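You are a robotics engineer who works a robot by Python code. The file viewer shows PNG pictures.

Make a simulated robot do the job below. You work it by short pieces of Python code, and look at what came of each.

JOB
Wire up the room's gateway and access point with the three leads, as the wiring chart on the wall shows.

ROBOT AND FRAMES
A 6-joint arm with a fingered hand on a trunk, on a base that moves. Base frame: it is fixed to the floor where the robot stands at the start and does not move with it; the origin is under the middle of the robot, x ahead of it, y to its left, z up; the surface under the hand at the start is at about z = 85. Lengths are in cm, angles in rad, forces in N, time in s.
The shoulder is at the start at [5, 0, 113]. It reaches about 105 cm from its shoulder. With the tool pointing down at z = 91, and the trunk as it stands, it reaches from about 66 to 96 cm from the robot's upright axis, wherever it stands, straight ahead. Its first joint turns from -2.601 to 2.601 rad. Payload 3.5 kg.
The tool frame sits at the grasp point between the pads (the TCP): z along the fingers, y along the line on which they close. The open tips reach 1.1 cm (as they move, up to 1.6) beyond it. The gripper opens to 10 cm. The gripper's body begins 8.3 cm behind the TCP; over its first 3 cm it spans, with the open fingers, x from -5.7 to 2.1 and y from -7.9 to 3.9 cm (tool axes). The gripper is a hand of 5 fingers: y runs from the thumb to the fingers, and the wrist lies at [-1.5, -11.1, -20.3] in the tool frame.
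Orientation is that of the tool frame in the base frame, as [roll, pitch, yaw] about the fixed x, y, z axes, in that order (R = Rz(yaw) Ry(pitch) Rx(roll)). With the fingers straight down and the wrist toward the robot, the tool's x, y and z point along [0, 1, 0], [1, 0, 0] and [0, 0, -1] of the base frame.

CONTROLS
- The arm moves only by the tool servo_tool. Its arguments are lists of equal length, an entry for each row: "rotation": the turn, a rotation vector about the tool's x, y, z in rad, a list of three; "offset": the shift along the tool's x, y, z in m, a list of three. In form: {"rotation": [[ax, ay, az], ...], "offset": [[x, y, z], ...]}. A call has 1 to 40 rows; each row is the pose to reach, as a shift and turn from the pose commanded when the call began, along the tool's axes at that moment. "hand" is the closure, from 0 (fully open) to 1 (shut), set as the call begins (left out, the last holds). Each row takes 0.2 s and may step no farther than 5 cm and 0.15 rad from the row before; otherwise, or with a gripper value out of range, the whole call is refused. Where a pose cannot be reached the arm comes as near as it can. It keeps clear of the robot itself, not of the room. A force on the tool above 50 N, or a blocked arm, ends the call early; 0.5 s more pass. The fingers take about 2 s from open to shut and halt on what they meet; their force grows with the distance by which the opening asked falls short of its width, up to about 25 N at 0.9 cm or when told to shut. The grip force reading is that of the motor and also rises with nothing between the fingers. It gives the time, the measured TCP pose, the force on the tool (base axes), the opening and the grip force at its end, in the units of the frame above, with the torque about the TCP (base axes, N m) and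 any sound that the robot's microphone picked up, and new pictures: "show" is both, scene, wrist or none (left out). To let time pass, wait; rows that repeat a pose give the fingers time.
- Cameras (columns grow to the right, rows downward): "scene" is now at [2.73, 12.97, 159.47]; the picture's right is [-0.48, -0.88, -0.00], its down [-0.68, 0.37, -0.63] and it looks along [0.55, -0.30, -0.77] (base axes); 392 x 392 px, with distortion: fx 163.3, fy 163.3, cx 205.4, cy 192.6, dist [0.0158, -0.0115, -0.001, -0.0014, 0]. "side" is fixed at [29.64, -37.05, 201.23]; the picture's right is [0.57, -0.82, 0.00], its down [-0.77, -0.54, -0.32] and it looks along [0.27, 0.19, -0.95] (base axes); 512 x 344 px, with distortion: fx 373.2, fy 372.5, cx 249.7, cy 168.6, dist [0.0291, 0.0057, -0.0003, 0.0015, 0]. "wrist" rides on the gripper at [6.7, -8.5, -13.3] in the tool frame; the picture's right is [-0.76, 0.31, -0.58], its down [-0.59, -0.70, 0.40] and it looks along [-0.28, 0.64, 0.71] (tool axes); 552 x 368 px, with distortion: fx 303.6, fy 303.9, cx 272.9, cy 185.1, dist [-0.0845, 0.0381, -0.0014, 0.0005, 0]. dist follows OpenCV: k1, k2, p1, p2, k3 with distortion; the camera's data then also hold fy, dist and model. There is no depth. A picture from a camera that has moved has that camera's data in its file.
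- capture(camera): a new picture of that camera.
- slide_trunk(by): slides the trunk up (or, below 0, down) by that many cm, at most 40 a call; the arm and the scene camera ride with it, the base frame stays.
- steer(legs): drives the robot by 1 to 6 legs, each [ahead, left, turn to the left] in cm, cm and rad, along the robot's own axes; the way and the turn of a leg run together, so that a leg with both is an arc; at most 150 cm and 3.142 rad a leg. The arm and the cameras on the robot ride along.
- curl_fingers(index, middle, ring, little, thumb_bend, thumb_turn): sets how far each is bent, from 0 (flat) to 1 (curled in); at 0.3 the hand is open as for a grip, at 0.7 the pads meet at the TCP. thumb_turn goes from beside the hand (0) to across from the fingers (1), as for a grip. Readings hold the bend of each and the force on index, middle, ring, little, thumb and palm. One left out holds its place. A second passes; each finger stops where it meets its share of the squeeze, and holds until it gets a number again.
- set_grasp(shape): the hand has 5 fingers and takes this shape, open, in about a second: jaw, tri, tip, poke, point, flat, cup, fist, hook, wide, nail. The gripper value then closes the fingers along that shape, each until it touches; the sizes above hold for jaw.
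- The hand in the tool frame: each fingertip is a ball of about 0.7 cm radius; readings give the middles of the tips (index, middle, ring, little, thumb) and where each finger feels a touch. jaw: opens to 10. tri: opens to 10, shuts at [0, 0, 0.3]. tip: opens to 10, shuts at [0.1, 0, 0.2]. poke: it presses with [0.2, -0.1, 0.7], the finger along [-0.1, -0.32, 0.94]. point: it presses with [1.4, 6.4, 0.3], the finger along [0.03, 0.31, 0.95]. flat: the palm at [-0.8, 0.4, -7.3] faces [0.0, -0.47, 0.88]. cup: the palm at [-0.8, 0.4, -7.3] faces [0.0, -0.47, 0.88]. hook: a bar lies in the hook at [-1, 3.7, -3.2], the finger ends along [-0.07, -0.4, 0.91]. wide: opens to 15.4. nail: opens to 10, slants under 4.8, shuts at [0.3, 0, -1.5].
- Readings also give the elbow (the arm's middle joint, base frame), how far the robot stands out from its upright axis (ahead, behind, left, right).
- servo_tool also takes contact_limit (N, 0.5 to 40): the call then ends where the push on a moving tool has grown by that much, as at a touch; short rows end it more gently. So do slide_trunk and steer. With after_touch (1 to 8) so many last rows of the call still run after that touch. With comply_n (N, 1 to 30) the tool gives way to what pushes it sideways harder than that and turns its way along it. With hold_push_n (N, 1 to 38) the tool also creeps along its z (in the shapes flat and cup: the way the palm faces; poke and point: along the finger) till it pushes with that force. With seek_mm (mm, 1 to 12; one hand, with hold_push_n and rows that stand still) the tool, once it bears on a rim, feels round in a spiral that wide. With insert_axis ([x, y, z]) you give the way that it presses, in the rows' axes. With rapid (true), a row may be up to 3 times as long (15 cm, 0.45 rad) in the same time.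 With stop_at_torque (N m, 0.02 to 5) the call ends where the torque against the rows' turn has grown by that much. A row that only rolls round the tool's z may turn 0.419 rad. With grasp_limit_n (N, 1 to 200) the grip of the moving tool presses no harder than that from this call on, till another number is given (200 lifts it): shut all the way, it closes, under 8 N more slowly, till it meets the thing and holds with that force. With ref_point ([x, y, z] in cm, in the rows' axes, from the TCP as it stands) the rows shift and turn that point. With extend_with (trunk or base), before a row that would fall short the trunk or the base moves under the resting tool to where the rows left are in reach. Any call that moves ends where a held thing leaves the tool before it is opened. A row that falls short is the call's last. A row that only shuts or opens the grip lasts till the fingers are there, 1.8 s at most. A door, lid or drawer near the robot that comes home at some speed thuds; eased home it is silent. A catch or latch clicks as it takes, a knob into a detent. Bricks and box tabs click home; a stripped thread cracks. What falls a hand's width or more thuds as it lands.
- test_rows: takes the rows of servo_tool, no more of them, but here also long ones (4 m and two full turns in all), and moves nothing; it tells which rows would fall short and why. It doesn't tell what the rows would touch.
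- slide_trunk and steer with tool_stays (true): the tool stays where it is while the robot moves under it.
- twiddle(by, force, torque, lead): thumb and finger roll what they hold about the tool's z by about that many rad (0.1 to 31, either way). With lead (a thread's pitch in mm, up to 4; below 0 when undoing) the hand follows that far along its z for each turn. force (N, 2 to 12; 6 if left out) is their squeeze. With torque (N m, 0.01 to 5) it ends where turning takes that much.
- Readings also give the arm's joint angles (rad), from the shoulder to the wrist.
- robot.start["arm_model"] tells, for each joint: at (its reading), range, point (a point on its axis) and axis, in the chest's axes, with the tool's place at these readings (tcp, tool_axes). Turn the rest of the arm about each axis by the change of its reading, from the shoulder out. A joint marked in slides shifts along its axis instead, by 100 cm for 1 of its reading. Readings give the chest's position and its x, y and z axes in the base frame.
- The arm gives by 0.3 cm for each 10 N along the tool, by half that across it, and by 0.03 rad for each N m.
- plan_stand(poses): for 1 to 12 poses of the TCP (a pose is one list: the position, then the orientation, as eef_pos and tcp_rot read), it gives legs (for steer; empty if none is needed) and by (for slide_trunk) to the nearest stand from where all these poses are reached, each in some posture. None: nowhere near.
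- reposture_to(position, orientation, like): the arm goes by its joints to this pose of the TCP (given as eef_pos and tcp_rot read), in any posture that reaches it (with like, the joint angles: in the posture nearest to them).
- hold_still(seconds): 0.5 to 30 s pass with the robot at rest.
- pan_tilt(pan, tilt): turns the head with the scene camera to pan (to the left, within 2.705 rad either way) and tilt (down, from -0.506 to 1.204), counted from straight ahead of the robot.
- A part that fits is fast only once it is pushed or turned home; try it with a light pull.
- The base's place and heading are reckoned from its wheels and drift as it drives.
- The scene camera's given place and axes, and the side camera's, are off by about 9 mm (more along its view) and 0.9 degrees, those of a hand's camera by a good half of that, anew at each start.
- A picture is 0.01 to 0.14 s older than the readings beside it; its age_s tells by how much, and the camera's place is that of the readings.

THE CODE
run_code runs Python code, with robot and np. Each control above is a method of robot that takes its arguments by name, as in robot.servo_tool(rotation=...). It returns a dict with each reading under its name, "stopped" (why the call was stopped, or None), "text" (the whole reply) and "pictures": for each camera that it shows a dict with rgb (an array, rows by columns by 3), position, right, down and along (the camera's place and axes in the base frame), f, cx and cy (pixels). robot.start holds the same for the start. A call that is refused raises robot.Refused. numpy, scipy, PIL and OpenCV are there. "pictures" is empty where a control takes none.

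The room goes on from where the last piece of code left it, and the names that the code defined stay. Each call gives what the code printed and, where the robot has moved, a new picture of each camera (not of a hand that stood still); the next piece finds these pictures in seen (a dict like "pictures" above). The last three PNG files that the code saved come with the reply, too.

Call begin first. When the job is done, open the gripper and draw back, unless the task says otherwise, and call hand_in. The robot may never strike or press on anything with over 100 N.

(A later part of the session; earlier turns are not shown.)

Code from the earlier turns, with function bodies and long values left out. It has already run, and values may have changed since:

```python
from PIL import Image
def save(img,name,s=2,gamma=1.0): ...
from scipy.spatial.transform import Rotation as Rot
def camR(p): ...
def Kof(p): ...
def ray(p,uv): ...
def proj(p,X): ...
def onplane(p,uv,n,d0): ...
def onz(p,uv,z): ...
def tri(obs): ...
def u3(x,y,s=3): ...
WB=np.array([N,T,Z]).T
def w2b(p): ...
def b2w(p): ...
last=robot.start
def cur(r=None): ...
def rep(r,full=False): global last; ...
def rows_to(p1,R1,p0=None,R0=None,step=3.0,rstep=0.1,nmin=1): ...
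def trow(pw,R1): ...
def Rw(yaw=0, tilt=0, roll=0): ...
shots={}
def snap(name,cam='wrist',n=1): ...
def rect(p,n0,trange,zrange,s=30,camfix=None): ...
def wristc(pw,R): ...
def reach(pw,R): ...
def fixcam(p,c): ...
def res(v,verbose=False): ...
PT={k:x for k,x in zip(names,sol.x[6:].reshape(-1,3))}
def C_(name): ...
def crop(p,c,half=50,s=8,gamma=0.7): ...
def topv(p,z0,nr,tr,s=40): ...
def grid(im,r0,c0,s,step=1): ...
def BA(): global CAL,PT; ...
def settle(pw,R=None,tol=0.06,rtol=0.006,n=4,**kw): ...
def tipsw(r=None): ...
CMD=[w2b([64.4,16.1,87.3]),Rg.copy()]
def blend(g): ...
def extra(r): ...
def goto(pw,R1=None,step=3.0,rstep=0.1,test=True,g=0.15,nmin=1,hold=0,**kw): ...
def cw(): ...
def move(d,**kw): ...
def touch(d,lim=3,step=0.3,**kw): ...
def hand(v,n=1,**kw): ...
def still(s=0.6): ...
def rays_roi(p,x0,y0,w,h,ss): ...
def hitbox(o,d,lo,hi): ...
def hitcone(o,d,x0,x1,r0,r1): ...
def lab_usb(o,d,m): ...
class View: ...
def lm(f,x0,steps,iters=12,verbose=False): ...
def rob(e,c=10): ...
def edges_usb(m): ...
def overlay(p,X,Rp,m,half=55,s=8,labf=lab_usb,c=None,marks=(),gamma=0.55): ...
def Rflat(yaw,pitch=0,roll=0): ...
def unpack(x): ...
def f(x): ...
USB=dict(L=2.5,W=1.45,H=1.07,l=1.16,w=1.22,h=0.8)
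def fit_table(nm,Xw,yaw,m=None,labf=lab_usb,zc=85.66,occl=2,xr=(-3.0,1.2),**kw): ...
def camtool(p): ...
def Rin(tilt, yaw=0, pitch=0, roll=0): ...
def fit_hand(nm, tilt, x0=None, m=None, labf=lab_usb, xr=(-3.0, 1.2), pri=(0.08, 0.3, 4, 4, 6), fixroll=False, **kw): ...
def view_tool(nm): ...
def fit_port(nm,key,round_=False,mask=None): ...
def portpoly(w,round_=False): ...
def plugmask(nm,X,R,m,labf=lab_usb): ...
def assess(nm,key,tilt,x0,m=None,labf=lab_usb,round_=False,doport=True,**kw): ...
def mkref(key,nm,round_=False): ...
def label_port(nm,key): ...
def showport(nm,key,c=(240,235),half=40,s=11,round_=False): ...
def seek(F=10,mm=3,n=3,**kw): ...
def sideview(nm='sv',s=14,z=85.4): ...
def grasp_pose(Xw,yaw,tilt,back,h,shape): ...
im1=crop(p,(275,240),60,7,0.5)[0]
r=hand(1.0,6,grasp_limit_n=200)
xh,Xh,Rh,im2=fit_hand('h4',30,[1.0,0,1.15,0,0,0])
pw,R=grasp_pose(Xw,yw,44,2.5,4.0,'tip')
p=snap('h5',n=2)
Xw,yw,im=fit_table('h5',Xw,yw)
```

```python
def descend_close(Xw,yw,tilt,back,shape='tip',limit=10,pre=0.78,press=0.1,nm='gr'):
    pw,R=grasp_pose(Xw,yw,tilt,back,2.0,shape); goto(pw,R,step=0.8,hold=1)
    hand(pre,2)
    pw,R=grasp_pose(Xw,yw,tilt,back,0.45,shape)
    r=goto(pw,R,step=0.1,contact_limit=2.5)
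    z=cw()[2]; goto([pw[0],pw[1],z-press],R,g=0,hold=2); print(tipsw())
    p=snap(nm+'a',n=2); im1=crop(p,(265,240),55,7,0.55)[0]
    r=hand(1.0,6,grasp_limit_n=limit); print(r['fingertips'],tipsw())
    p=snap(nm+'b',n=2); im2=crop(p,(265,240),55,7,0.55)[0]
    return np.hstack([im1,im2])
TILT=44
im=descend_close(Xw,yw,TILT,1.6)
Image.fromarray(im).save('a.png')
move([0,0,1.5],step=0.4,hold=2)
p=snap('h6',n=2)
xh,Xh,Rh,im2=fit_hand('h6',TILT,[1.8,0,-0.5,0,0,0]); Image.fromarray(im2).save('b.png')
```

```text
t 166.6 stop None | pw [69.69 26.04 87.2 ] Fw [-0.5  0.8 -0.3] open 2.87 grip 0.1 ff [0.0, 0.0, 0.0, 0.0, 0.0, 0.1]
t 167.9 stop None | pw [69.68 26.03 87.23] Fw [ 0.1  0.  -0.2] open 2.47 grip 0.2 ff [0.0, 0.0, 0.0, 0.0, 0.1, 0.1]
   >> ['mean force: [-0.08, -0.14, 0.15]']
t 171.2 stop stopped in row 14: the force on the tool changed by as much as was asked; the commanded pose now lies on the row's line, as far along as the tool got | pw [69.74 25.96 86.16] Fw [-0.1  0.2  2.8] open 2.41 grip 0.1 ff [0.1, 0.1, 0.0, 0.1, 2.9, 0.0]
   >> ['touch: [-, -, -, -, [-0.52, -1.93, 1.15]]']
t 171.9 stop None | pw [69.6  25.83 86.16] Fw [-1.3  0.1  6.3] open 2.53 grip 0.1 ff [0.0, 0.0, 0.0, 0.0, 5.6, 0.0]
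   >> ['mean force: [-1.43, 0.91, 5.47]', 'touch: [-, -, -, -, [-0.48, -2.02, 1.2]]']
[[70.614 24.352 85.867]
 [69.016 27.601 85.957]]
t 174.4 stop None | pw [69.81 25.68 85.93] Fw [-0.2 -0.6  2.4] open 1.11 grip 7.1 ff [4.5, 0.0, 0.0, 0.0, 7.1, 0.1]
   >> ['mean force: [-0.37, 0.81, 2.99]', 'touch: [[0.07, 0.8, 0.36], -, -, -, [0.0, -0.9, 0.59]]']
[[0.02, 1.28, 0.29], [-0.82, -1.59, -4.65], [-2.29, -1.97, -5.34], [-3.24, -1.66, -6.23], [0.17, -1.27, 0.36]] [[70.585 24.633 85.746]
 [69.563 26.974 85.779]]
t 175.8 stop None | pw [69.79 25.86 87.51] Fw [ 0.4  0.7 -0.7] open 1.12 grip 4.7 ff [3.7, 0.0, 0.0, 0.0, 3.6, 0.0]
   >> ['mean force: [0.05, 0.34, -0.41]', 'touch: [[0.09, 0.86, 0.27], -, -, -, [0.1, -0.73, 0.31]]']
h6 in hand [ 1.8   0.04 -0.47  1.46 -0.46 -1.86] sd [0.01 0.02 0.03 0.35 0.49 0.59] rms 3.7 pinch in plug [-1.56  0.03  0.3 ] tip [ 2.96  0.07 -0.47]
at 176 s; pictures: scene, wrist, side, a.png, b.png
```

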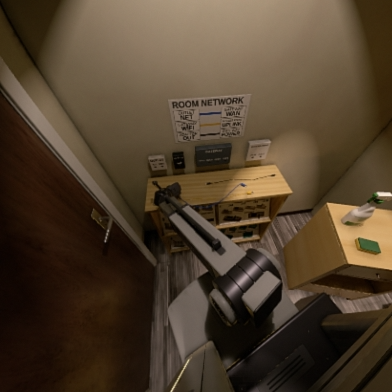

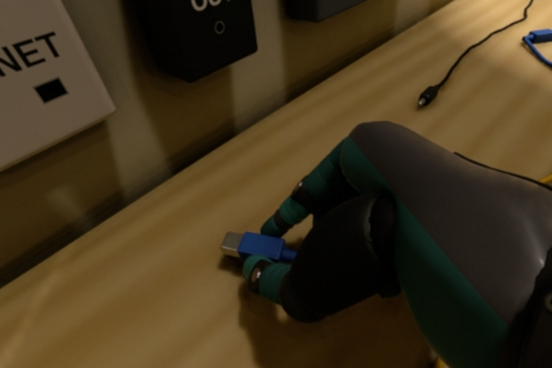

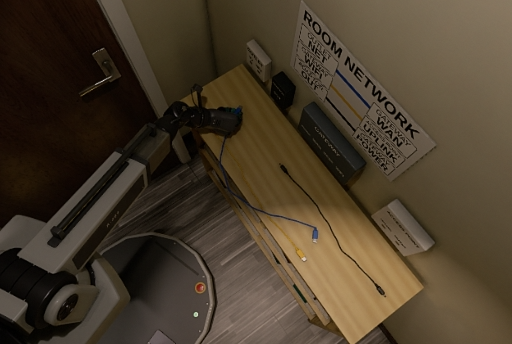

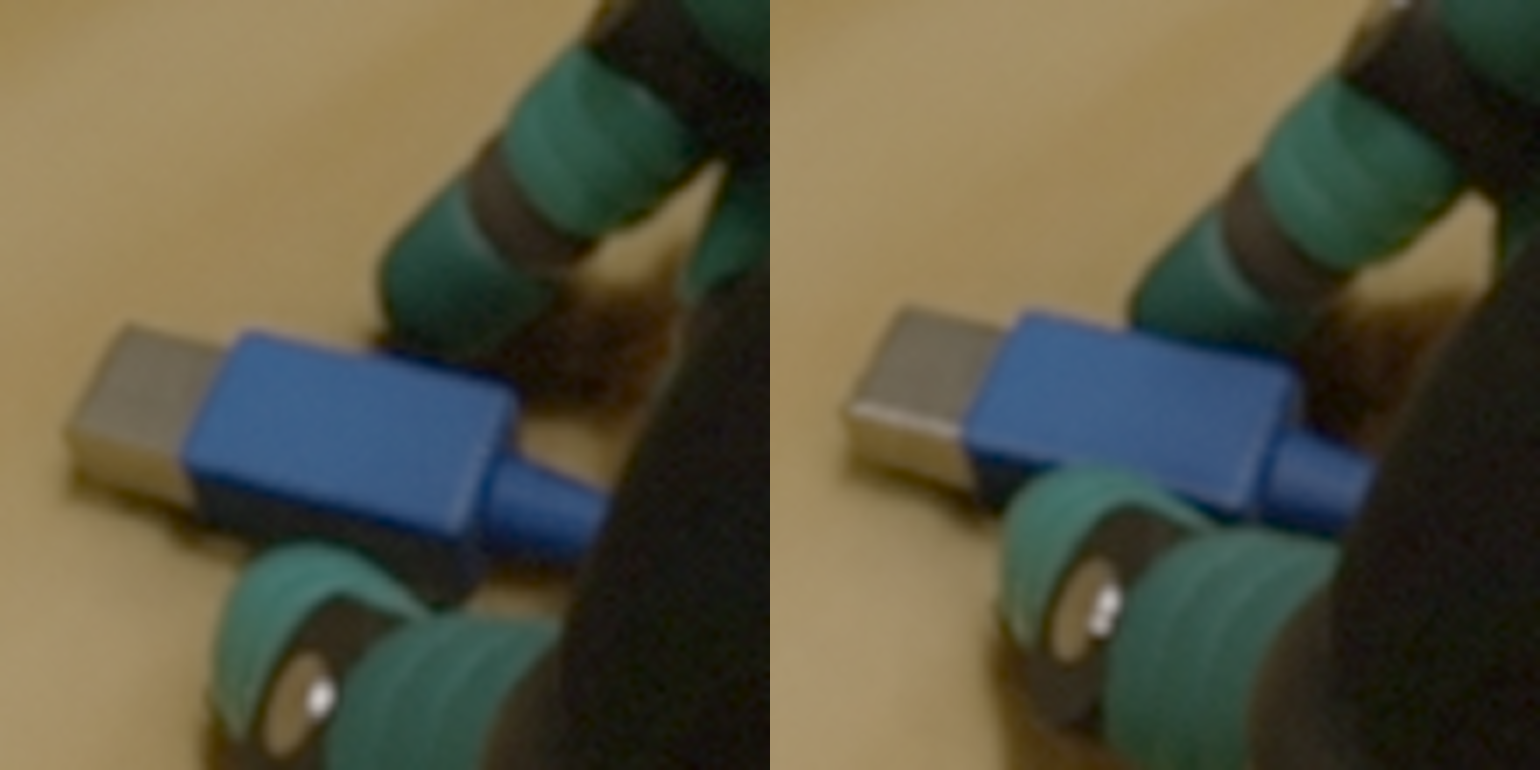

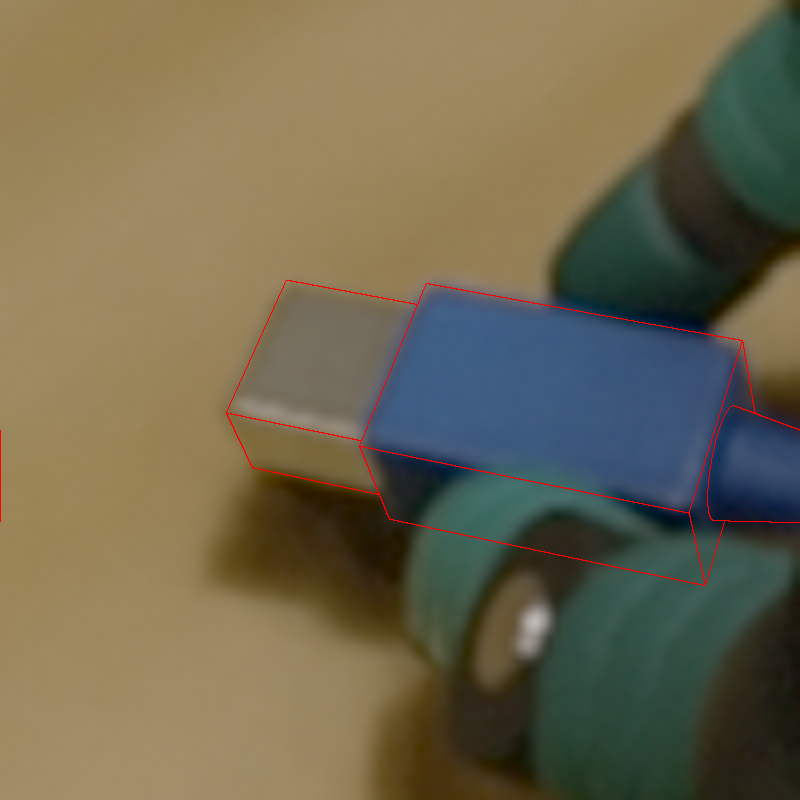

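```python
def fit_free(nm,Xw,yaw,m=None):
    m=m or USB; p=C_(nm); X0=w2b([Xw[0],Xw[1],85.62]); x=np.array([0,0,0,yaw],float)
    for pad in (7,4):
        v=View(p,X0+w2b(x[:3]),Rflat(x[3]),m,lab_usb,pad=pad,occl=2)
        x,r,sd=lm(lambda x:rob(v.res(X0+w2b(x[:3]),Rflat(x[3]),m)),x,[0.04,0.04,0.06,1.0],12)
    print(nm,b2w(X0+w2b(x[:3])).round(2),round(x[3],1),sd.round(2),'tcp cam vs read',(b2w(view_tool(nm)[0]-shots[nm]['tcp'])).round(2))
for nm,X_,y_ in [('b2',[64.3,17.8],94),('g1',[64.3,17.8],94),('g2',[64.1,17.85],94),('p2',[71.6,26.25],26.5),('h1',[71.6,26.25],26.5),('h2',[71.6,26.25],26.5),('h5',Xw,yw),('gra',Xw,yw),('grb',Xw,yw)]: fit_free(nm,X_,y_)
_=fit_hand('grb',TILT,xh)
```

```text
b2 [64.21 17.76 85.65] 93.5 [0.01 0.01 0.03 0.13] tcp cam vs read [ 0.1  -0.11 -0.04]
g1 [64.23 17.73 85.63] 94.0 [0.02 0.01 0.03 0.13] tcp cam vs read [-0.04  0.01  0.02]
g2 [64.12 17.88 85.57] 94.3 [0.02 0.01 0.03 0.11] tcp cam vs read [ 0.02  0.13 -0.23]
p2 [70.88 26.66 86.86] 28.3 [0.02 0.02 0.05 0.21] tcp cam vs read [-0.05 -0.11 -0.02]
h1 [71.49 26.4  85.97] 26.4 [0.03 0.03 0.07 0.32] tcp cam vs read [0.04 0.03 0.06]
h2 [71.45 26.21 85.63] 24.4 [0.02 0.02 0.05 0.24] tcp cam vs read [-0.18 -0.    0.03]
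h5 [71.18 26.85 86.04] 27.1 [0.04 0.02 0.07 0.24] tcp cam vs read [ 0.07  0.03 -0.06]
gra [71.39 26.72 85.64] 25.9 [0.02 0.01 0.03 0.15] tcp cam vs read [ 0.1  -0.01  0.02]
grb [71.24 26.95 85.73] 27.5 [0.05 0.02 0.08 0.4 ] tcp cam vs read [ 0.08 -0.08  0.14]
grb in hand [ 1.8   0.   -0.29  0.   -0.02  2.37] sd [0.01 0.02 0.02 0.35 0.49 0.54] rms 3.99 pinch in plug [-1.51 -0.    0.12] tip [ 2.96  0.   -0.29]
at 176 s; pictures: none, as the robot has not moved
```

```python
def touches(n=6):
    A=[]
    for i in range(n):
        r=robot.capture(camera='wrist') if False else robot.hold_still(seconds=0.5)
        t=r.get('touch')
        try: A.append([t[0],t[4]])
        except Exception as e: print(t); break
    return np.array(A,float)
print(last.get('touch'))
goto([72,28,91],Rw(15,TILT,0),step=0.6,rstep=0.03)
w=b2w(PT['NET'])
goto(w-[2.96+3,0,-0.42],Rw(0,TILT,0),step=0.6,rstep=0.03)
goto(w-[2.96+0.8,0,-0.42],Rw(0,TILT,0),step=0.4,hold=2)
p=snap('m1',n=3)
xh,d,e,im=assess('m1','NET',TILT,xh); Image.fromarray(im).save('a.png')
print(label_port('m1','NET')[0]-w)
```

```text
[[0.09, 0.86, 0.27], None, None, None, [0.1, -0.73, 0.31]]
t 177.7 stop None | pw [71.96 27.91 90.99] Fw [ 0.6 -0.1  0. ] open 1.13 grip 4.5 ff [3.7, 0.0, 0.1, 0.0, 3.6, 0.0]
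   >> ['touch: [[0.07, 0.8, 0.38], -, -, -, [0.19, -0.67, 0.26]]']
t 180.6 stop None | pw [75.55 30.11 96.27] Fw [-1.7 -0.4 -0.7] open 1.13 grip 4.0 ff [3.8, 0.0, 0.0, 0.1, 3.6, 0.0]
   >> ['touch: [[0.08, 0.74, 0.34], -, -, -, [0.13, -0.73, 0.3]]']
t 182.2 stop None | pw [77.76 30.21 96.24] Fw [ 0.5 -0.2 -0.3] open 1.13 grip 4.6 ff [3.8, 0.0, 0.0, 0.0, 3.7, 0.0]
   >> ['mean force: [-0.09, -0.32, 0.14]', 'touch: [[0.11, 0.85, 0.28], -, -, -, [0.15, -0.66, 0.36]]']
m1 in hand [ 1.88 -0.02 -0.35 -0.58  4.11 -0.15] sd [0.01 0.02 0.03 0.37 0.55 0.69] rms 4.13 pinch in plug [-1.57  0.03  0.34] tip [ 3.03 -0.03 -0.27]
port seen-known [ 0.    0.09 -0.04] across 0.10 along -0.01 | tip [80.77 30.28 95.83] target-tip [ 0.72  0.01 -0.01] ypr [-0.4  4.2 -0.5]
[ 0.    0.1  -0.05]
at 182 s; pictures: scene, wrist, side, a.png
```

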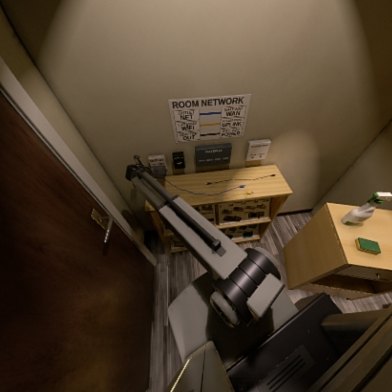

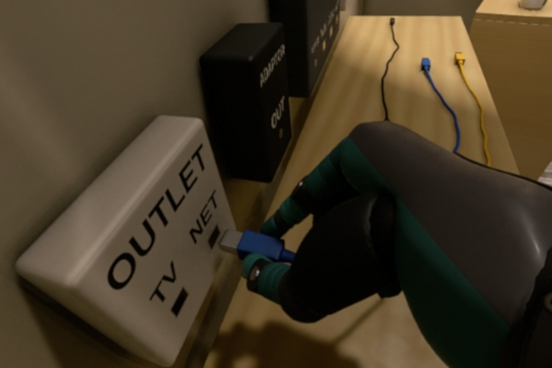

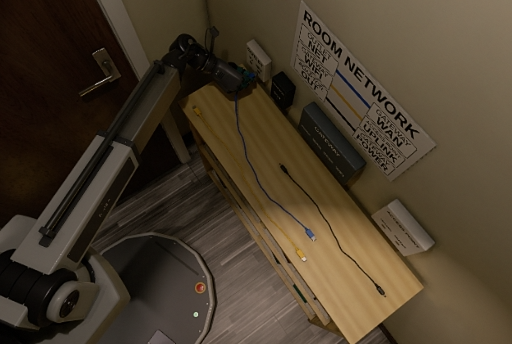

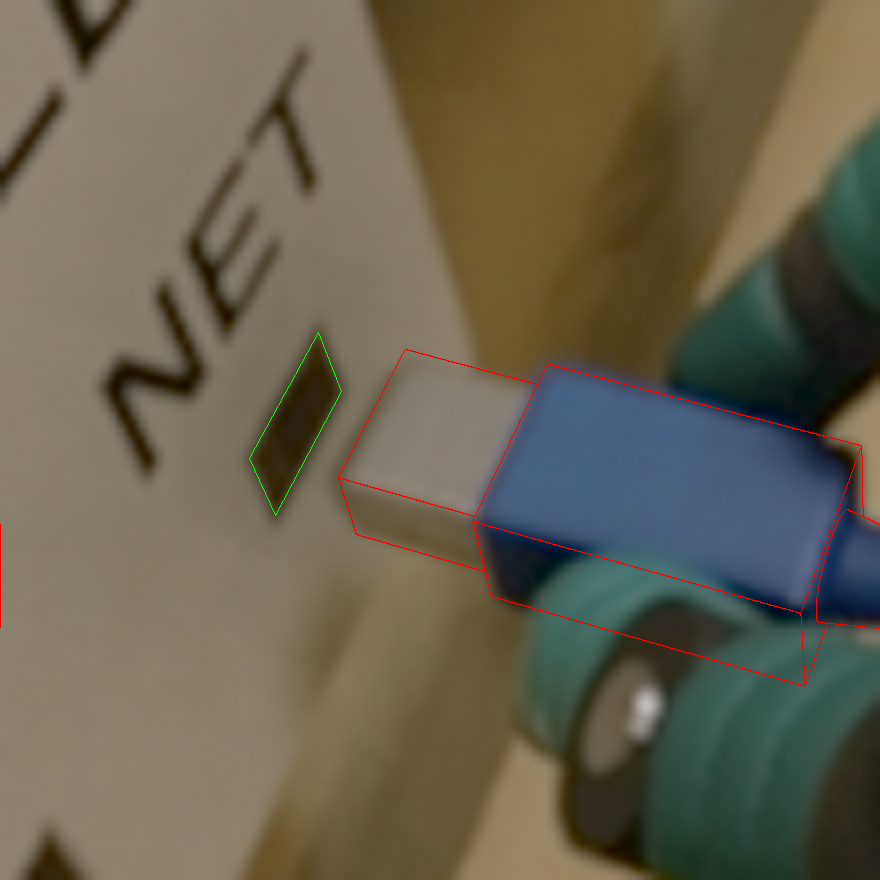

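```python
def tiptool(x,tilt,m=None):
    m=m or USB; R=Rin(tilt,*x[3:]); return Rin(tilt)@x[:3]+R[:,0]*m['l']
def retip(d,R1,x,tilt,m=None,**kw):
    # shift the plug's tip by d (wall frame) while turning the tool to R1 about the tip
    tt=tiptool(x,tilt,m); tip=CMD[0]+CMD[1]@tt+w2b(d); return goto(b2w(tip-R1@tt),R1,**kw)
retip([0.25,0,0],Rw(0,40.5,0),xh,TILT,step=0.2,rstep=0.02,hold=2,g=0)
p=snap('m2',n=3)
xh,d,e,im1=assess('m2','NET',TILT,xh)
move([0,d[1],d[2]],g=0)
c0=cw().copy()
r=touch([1.0,0,0],2,0.06,g=0)
r=still(0.6)
p=snap('m3',n=3)
def look(nm,key,tilt,x,m=None,labf=lab_usb,round_=False,**kw):
    m=m or USB; x,X,R,_=fit_hand(nm,tilt,x,m,labf,**kw); pt,Rt=view_tool(nm); q=C_(nm)
    tip=b2w(pt+Rt@(X+R[:,0]*m['l'])); Rp=Rt@R; e=Rot.from_matrix(WB.T@Rp).as_euler('ZYX',degrees=True)*[1,-1,1]
    w,c=label_port(nm,key); o=b2w(q['position']); hit=o+(tip-o)*(w[0]-o[0])/(tip-o)[0]
    print('label port',(w-b2w(PT[key])).round(2),'cc %.2f'%c,'| port-tip',(w-tip).round(2),'port - tip ray on face',(w-hit).round(2),'ypr',e.round(1))
    return x,w-tip,e,overlay(q,pt+Rt@X,Rp,m,45,9,labf,c=proj(q,w2b(tip))[0]+[8,0],marks=[portpoly(w,round_)])
xh2,d,e,im2=look('m3','NET',TILT,xh)
Image.fromarray(np.hstack([im1[:810],im2])).save('a.png')
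```

```text
t 183.5 stop None | pw [77.97 30.2  96.52] Fw [ 0.1 -0.3 -0.1] open 1.07 grip 4.9 ff [3.3, 0.1, 0.1, 0.1, 3.4, 0.0]
   >> ['mean force: [-0.08, 0.03, -0.49]', 'touch: [[0.13, 0.69, 0.27], -, -, -, [0.19, -0.8, 0.25]]']
m2 in hand [ 1.87  0.05 -0.33  0.01  4.99 -0.87] sd [0.01 0.02 0.02 0.35 0.49 0.71] rms 4.19 pinch in plug [-1.55  0.02  0.32] tip [ 3.03  0.05 -0.23]
port seen-known [0.   0.02 0.2 ] across -0.08 along -0.19 | tip [80.98 30.26 96.11] target-tip [ 0.51 -0.12 -0.2 ] ypr [ 0.1  1.8 -0.9]
t 184.1 stop None | pw [78.14 30.   96.27] Fw [-0.9  0.5 -0.5] open 1.07 grip 4.9 ff [3.5, 0.0, 0.0, 0.0, 3.3, 0.0]
   >> ['touch: [[0.11, 0.71, 0.42], -, -, -, [0.24, -0.82, 0.27]]']
t 187.6 stop stopped in row 15: the force on the tool changed by as much as was asked; the commanded pose now lies on the row's line, as far along as the tool got | pw [78.78 30.01 96.13] Fw [-1.1 -0.1  0.4] open 0.95 grip 5.1 ff [5.0, 0.0, 0.0, 0.0, 5.3, 0.0]
   >> ['touch: [[0.06, 0.72, 0.23], -, -, -, [0.13, -0.76, 0.3]]']
t 188.2 stop None | pw [78.74 30.11 96.3 ] Fw [-1.3 -0.2 -0.4] open 0.87 grip 4.9 ff [4.5, 0.1, 0.0, 0.1, 4.4, 0.0]
   >> ['mean force: [-1.18, 0.48, -0.17]', 'touch: [[0.1, 0.66, 0.2], -, -, -, [0.25, -0.79, 0.32]]']
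m3 in hand [ 1.88  0.01 -0.31 -0.91  6.69 -1.33] sd [0.01 0.02 0.02 0.38 0.54 0.71] rms 4.08 pinch in plug [-1.54  0.    0.33] tip [ 3.03 -0.01 -0.18]
label port [0.   0.07 0.15] cc 0.94 | port-tip [-0.17  0.06  0.08] port - tip ray on face [ 0.   -0.17 -0.31] ypr [-0.8  3.4 -1.3]
at 188 s; pictures: scene, wrist, side, a.png
```

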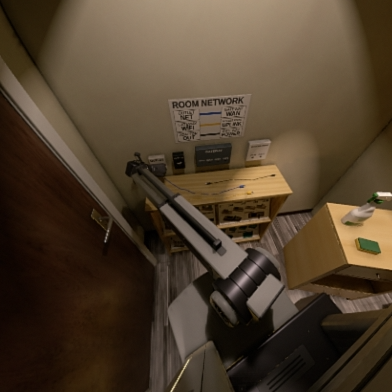

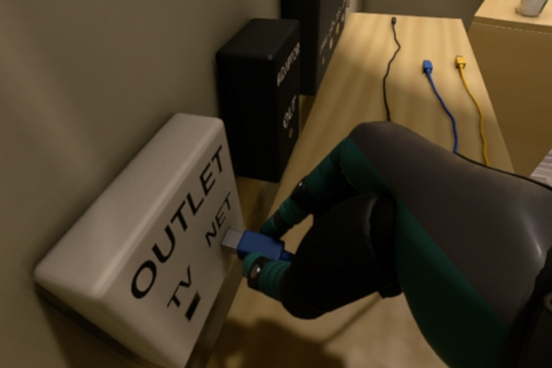

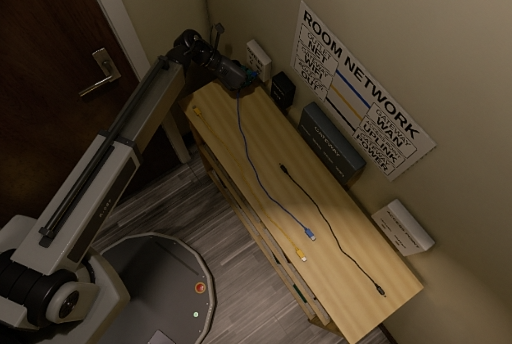

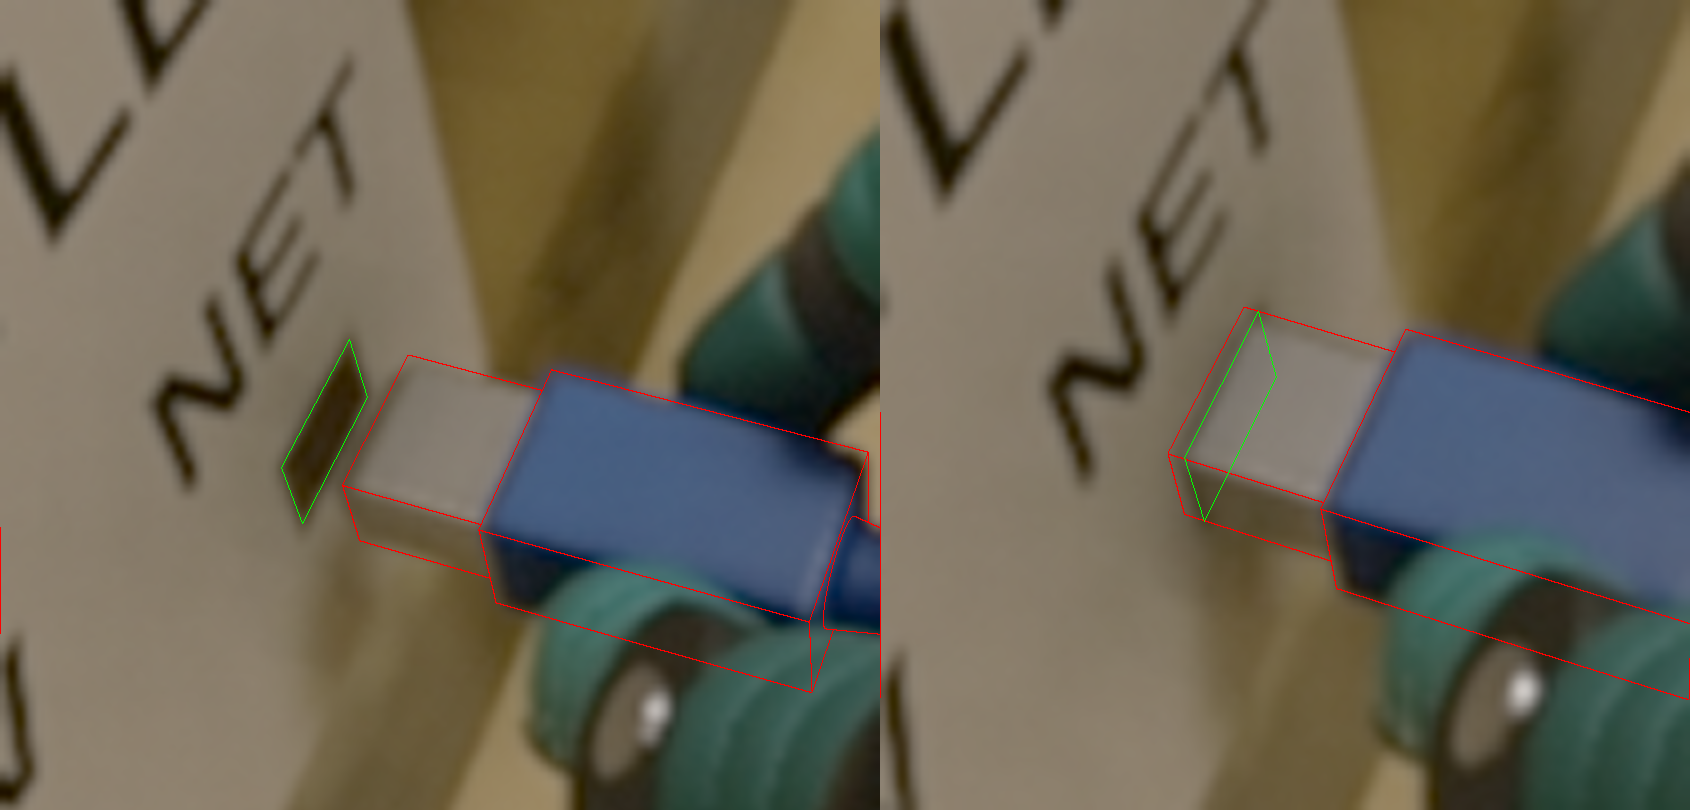

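```python
CMD[0]=w2b([cw()[0],c0[1],c0[2]])*0.5+CMD[0]*0.5
r=touch([0.6,0,0],3,0.06,g=0)
r=still(0.6); print(r['wrist_torque'])
p=snap('m4',n=3)
xh2,d,e,im2=look('m4','NET',TILT,xh2)
Image.fromarray(np.hstack([crop(p,(240,240),45,9,0.55)[0],im2])).save('a.png')
```

```text
t 190.9 stop stopped in row 11: the force on the tool changed by as much as was asked; the commanded pose now lies on the row's line, as far along as the tool got | pw [78.85 30.11 96.28] Fw [-1.4  0.1  0.9] open 0.7 grip 10.1 ff [10.7, 0.1, 0.0, 0.1, 11.2, 0.0]
   >> ['touch: [[0.09, 0.73, 0.19], -, -, -, [0.23, -0.77, 0.31]]']
t 191.5 stop None | pw [78.85 30.1  96.29] Fw [-0.9  0.8  1.1] open 0.82 grip 4.5 ff [4.4, 0.0, 0.0, 0.1, 4.9, 0.0]
   >> ['mean force: [-1.08, 1.07, 0.57]', 'touch: [[0.11, 0.64, 0.31], -, -, -, [0.27, -0.77, 0.33]]']
[0.0, 0.0, 0.05]
m4 in hand [ 1.87  0.04 -0.32 -0.64  6.53 -0.78] sd [0.01 0.02 0.03 0.4  0.58 0.83] rms 4.41 pinch in plug [-1.53 -0.03  0.42] tip [ 3.02  0.03 -0.19]
label port [0.   0.07 0.4 ] cc 0.90 | port-tip [-0.64  0.22  0.3 ] port - tip ray on face [ 0.   -0.58 -1.12] ypr [-0.6  3.5 -0.8]
at 192 s; pictures: scene, wrist, side, a.png
```

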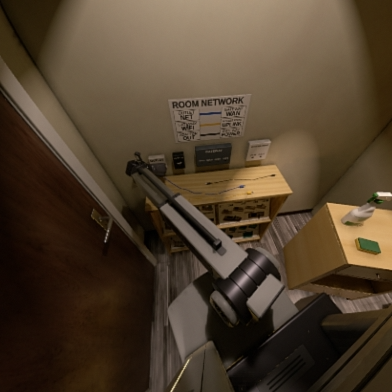

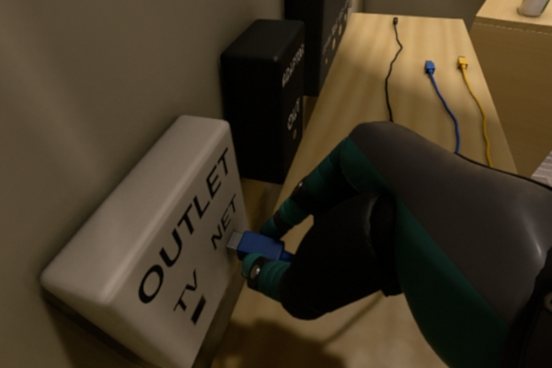

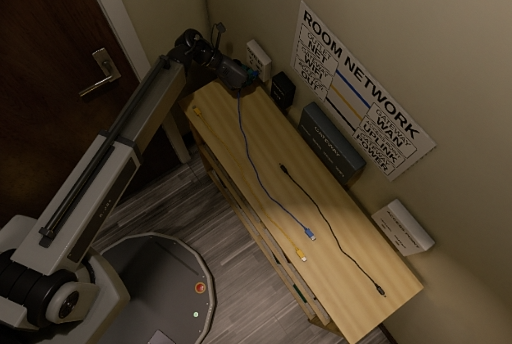

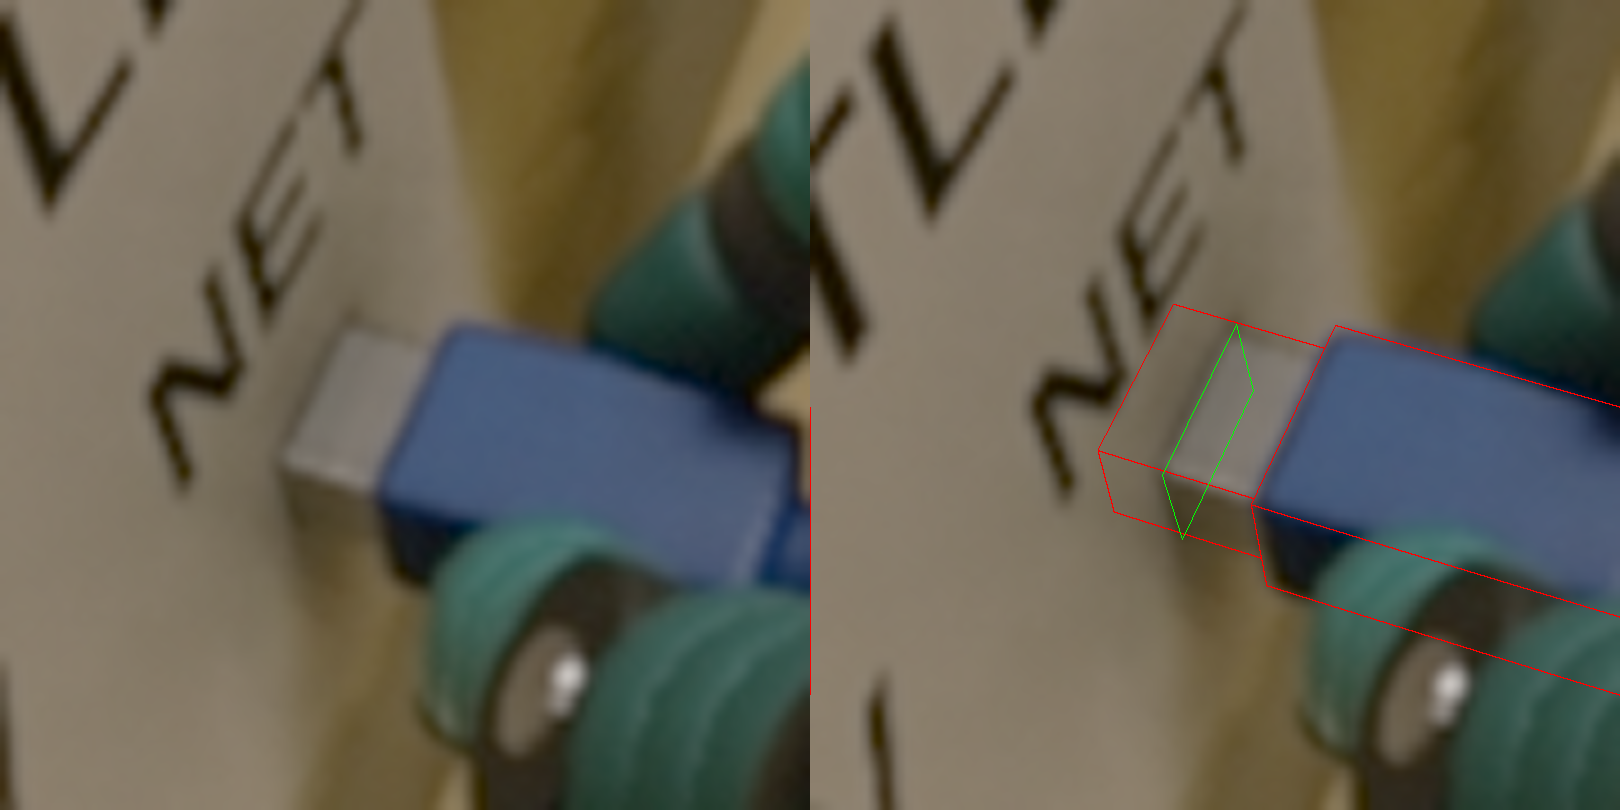

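```python
move([0,0.05,0.03],g=0)
r=touch([0.9,0,0],5,0.08,g=0,grasp_limit_n=14)
r=still(0.6); print(r['wrist_torque'])
p=snap('m5',n=3)
Image.fromarray(showport('m5','NET',(245,240),45,9)).save('a.png')
```

```text
t 192.0 stop None | pw [78.84 30.15 96.26] Fw [-1.3  0.4  2.2] open 0.84 grip 3.9 ff [4.8, 0.0, 0.1, 0.0, 4.7, 0.0]
   >> ['touch: [[0.09, 0.82, 0.29], -, -, -, [0.24, -0.77, 0.26]]']
t 193.7 stop stopped in row 6: the force on the tool changed by as much as was asked; the commanded pose now lies on the row's line, as far along as the tool got | pw [79.15 30.2  96.3 ] Fw [-0.7  0.5 -0.1] open 0.75 grip 14.2 ff [13.5, 0.0, 0.0, 0.1, 13.7, 0.1]
   >> ['touch: [[0.21, 0.72, 0.25], -, -, -, [0.21, -0.76, 0.26]]']
t 194.3 stop None | pw [79.11 30.02 96.29] Fw [-2.4 -0.1 -1.1] open 0.92 grip 11.8 ff [9.8, 0.0, 0.0, 0.0, 9.7, 0.1]
   >> ['mean force: [-3.08, 0.46, -1.12]', 'touch: [[0.7, 0.82, 0.31], -, -, -, [0.45, -0.7, 0.31]]']
[0.0, 0.02, -0.02]
at 195 s; pictures: scene, wrist, side, a.png
```

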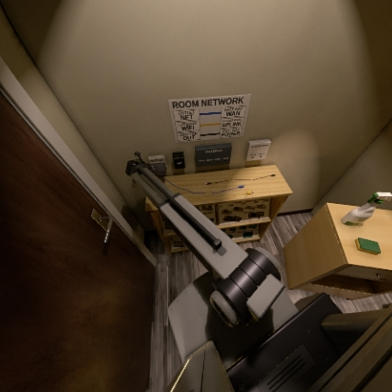

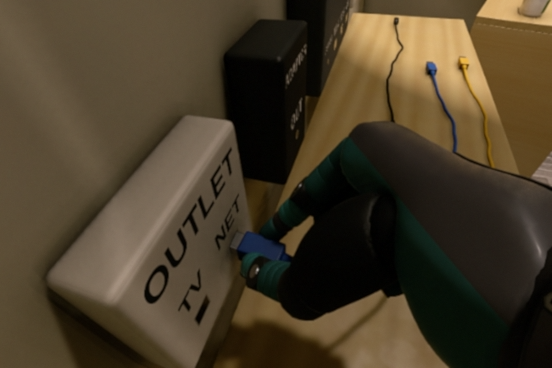

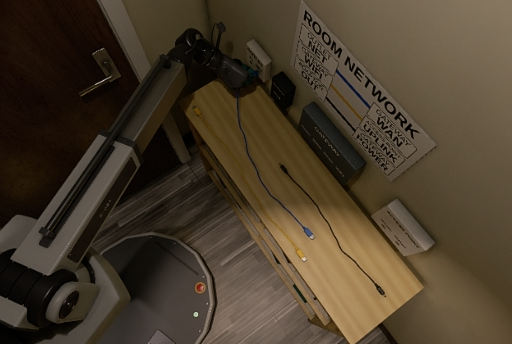

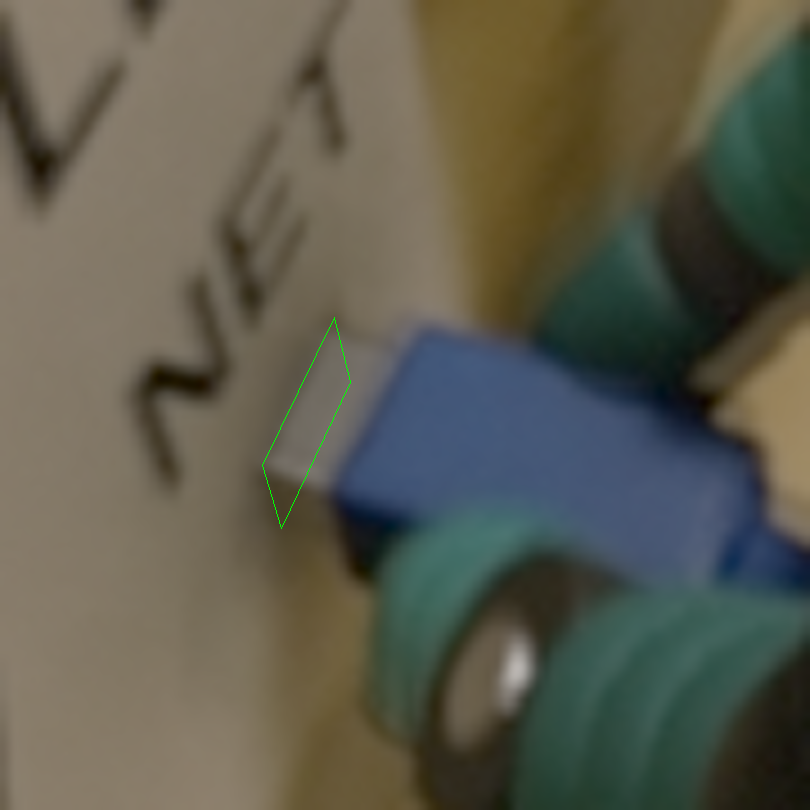

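```python
print(last['fingertips'])
move([-0.08,0,0],g=0)
hand(0.76,4)
print(last['fingertips'])
p=snap('m6',n=3)
def fit_in_port(nm,key,x0=(0.5,0,0),m=None,labf=lab_usb,round_=False,xr=(-3.0,0.3)):
    # plug whose axis passes the port centre: x = gap of the body's front face, yaw, pitch
    m=m or USB; q=C_(nm); w,c=label_port(nm,key); x=np.array(list(x0)+[0,0],float)
    def pose(x): R=Rflat(x[1],x[2]); return w2b(w+[0,x[3],x[4]])-R[:,0]*x[0],R
    for pad in (6,4):
        mm=dict(m); mm['l']=max(x[0],0.02)
        v=View(q,*pose(x),mm,labf,pad=pad,occl=2,xr=xr)
        def f(x):
            mm=dict(m); mm['l']=max(x[0],0.02); return np.r_[rob(v.res(*pose(x),mm)),x[3:]/0.03*40,x[1:3]*3]
        x,r,sd=lm(f,x,[0.04,1,1,0.03,0.03],12)
    X,R=pose(x); pt,Rt=view_tool(nm); tips=np.array(shots[nm]['tips'])[[0,4]]@Rt.T+pt
    print(nm,'gap,yaw,pitch',x.round(2),'cc %.2f'%c,'tips in plug frame',((tips-X)@R).round(2).tolist())
    mm=dict(m); mm['l']=max(x[0],0.02)
    return x,overlay(q,X,R,mm,45,9,labf,marks=[portpoly(w,round_)])
x,im=fit_in_port('m6','NET')
Image.fromarray(np.hstack([crop(p,(250,240),45,9,0.55)[0],im])).save('a.png')
```

```text
[[0.69, 1.19, 0.26], [-0.83, -1.62, -5.02], [-2.29, -1.94, -5.49], [-3.18, -1.7, -6.26], [0.39, -1.19, 0.27]]
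t 195.4 stop None | pw [79.01 30.11 96.36] Fw [0.8 1.7 1.7] open 0.95 grip 10.5 ff [5.4, 0.0, 0.1, 0.1, 7.2, 0.0]
   >> ['touch: [[0.1, 0.69, 0.36], -, -, -, [0.35, -0.81, 0.28]]']
t 197.3 stop None | pw [78.98 30.04 96.32] Fw [ 0.1 -1.5  0.1] open 2.24 grip 0.0 ff [0.0, 0.0, 0.0, 0.0, 0.0, 0.0]
   >> ['mean force: [0.3, 0.68, 0.44]']
[[-0.03, 1.83, 0.41], [-0.93, -1.14, -3.15], [-2.3, -1.69, -4.08], [-3.35, -1.68, -4.9], [0.07, -2.05, 0.24]]
m6 gap,yaw,pitch [ 0.62 -3.11  2.9  -0.   -0.  ] cc 0.95 tips in plug frame [[-1.51, -1.89, 0.16], [-1.74, 1.98, 0.38]]
at 197 s; pictures: scene, wrist, side, a.png
```

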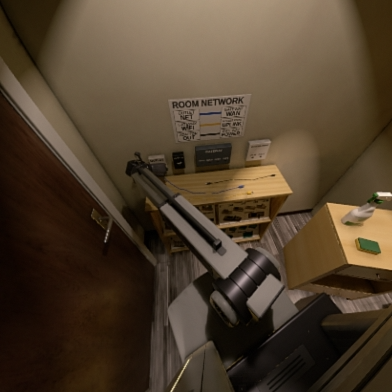

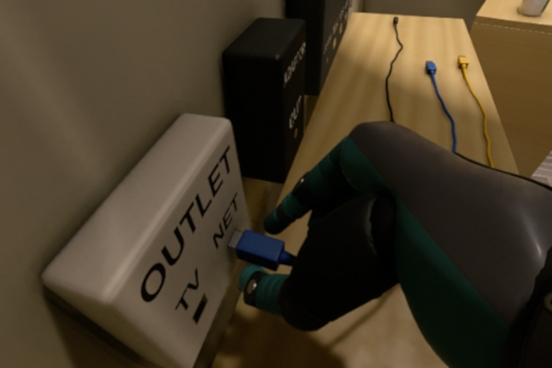

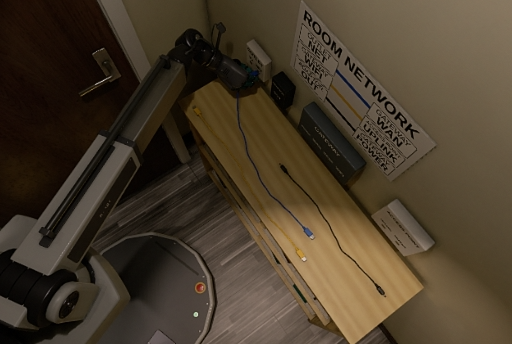

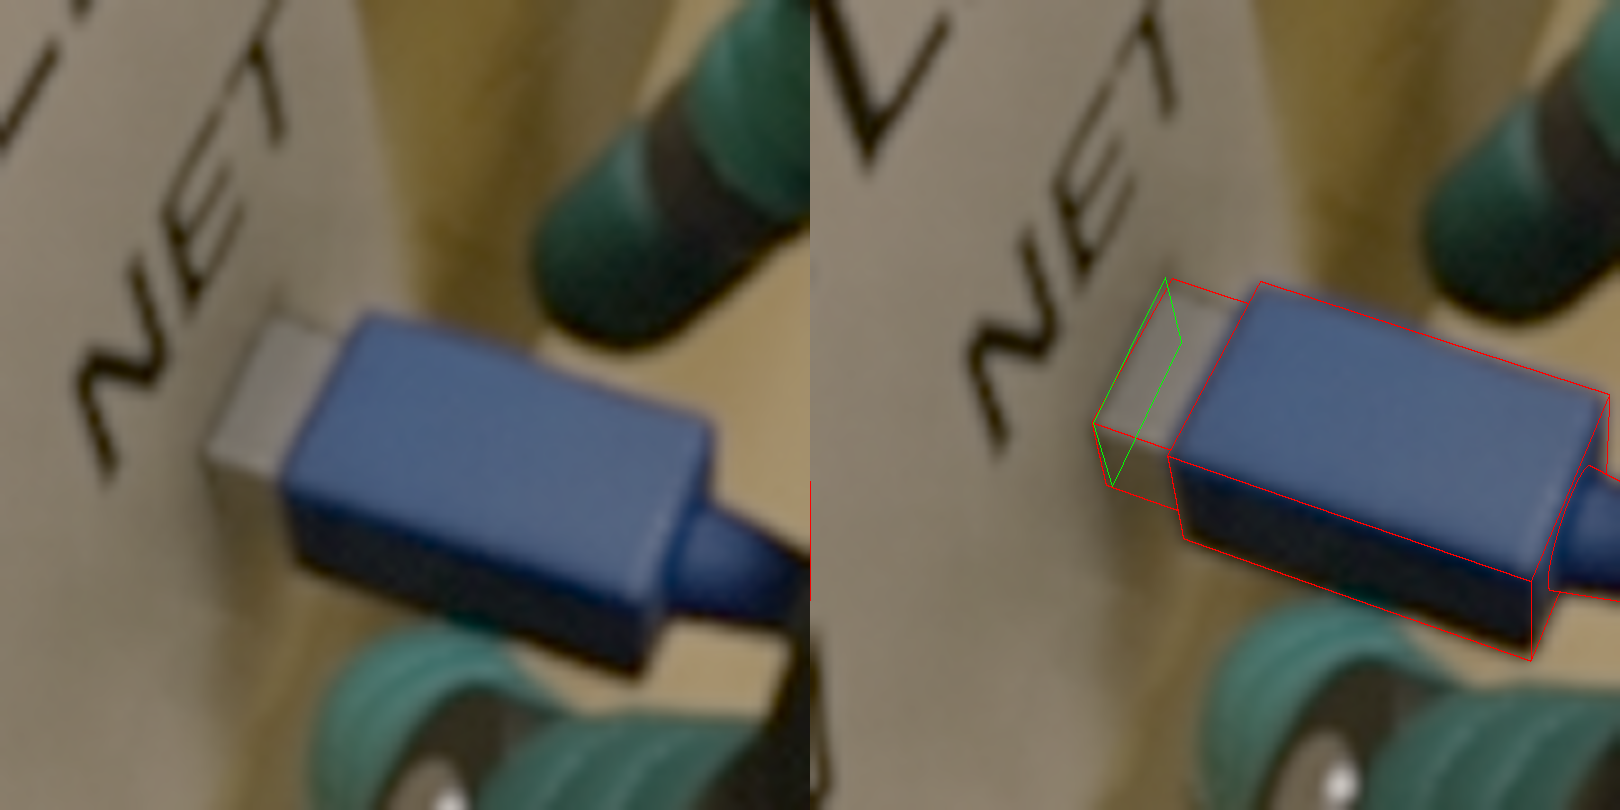

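```python
goto(cw()+[-0.1,-0.05,-0.33],Rw(0,40.5,0),g=0,hold=1)
r=hand(1.0,6,grasp_limit_n=20); print(r['fingertips'])
p=snap('m7',n=2); x,im1=fit_in_port('m7','NET',x[:3])
r=touch([1.1,0,0],10,0.1,g=0)
r=still(0.5); print(r['wrist_torque'],r['fingertips'])
p=snap('m8',n=2)
Image.fromarray(np.hstack([im1,showport('m8','NET',(250,240),45,9)])).save('a.png')
```

```text
t 197.9 stop None | pw [78.95 30.11 95.94] Fw [-0.8  0.   0.2] open 2.24 grip 0.1 ff [0.0, 0.0, 0.0, 0.0, 0.1, 0.0]
t 200.0 stop None | pw [78.96 30.11 95.93] Fw [ 0.3  0.5 -0.3] open 1.28 grip 19.9 ff [16.8, 0.1, 0.0, 0.0, 16.8, 0.0]
   >> ['mean force: [-0.05, -0.03, 0.16]', 'touch: [[0.11, 0.72, 0.19], -, -, -, [0.0, -0.81, 0.17]]']
[[0.15, 1.03, 0.34], [-0.79, -1.6, -4.59], [-2.24, -1.93, -5.35], [-3.16, -1.77, -6.2], [-0.01, -1.18, 0.21]]
m7 gap,yaw,pitch [ 0.57  1.65  2.5  -0.03  0.02] cc 0.94 tips in plug frame [[-1.6, -1.08, -0.16], [-1.73, 1.14, -0.18]]
t 202.1 stop stopped in row 8: the force on the tool changed by as much as was asked; the commanded pose now lies on the row's line, as far along as the tool got | pw [79.22 29.95 95.89] Fw [-5.3 -0.9 -0.7] open 0.91 grip 20.1 ff [18.0, 0.0, 0.0, 0.1, 17.0, 0.0]
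   >> ['touch: [[0.12, 0.75, 0.31], -, -, -, [-0.12, -0.73, 0.23]]']
t 202.7 stop None | pw [79.23 29.94 95.92] Fw [-5.9 -1.2  0.2] open 0.9 grip 19.9 ff [17.9, 0.0, 0.0, 0.0, 17.1, 0.0]
   >> ['mean force: [-5.76, 0.32, 0.18]', 'touch: [[0.1, 0.84, 0.32], -, -, -, [-0.07, -0.73, 0.15]]']
[0.03, 0.01, 0.01] [[0.09, 1.14, 0.34], [-0.77, -1.53, -4.86], [-2.29, -1.99, -5.44], [-3.16, -1.77, -6.2], [-0.09, -1.21, 0.21]]
at 203 s; pictures: scene, wrist, side, a.png
```

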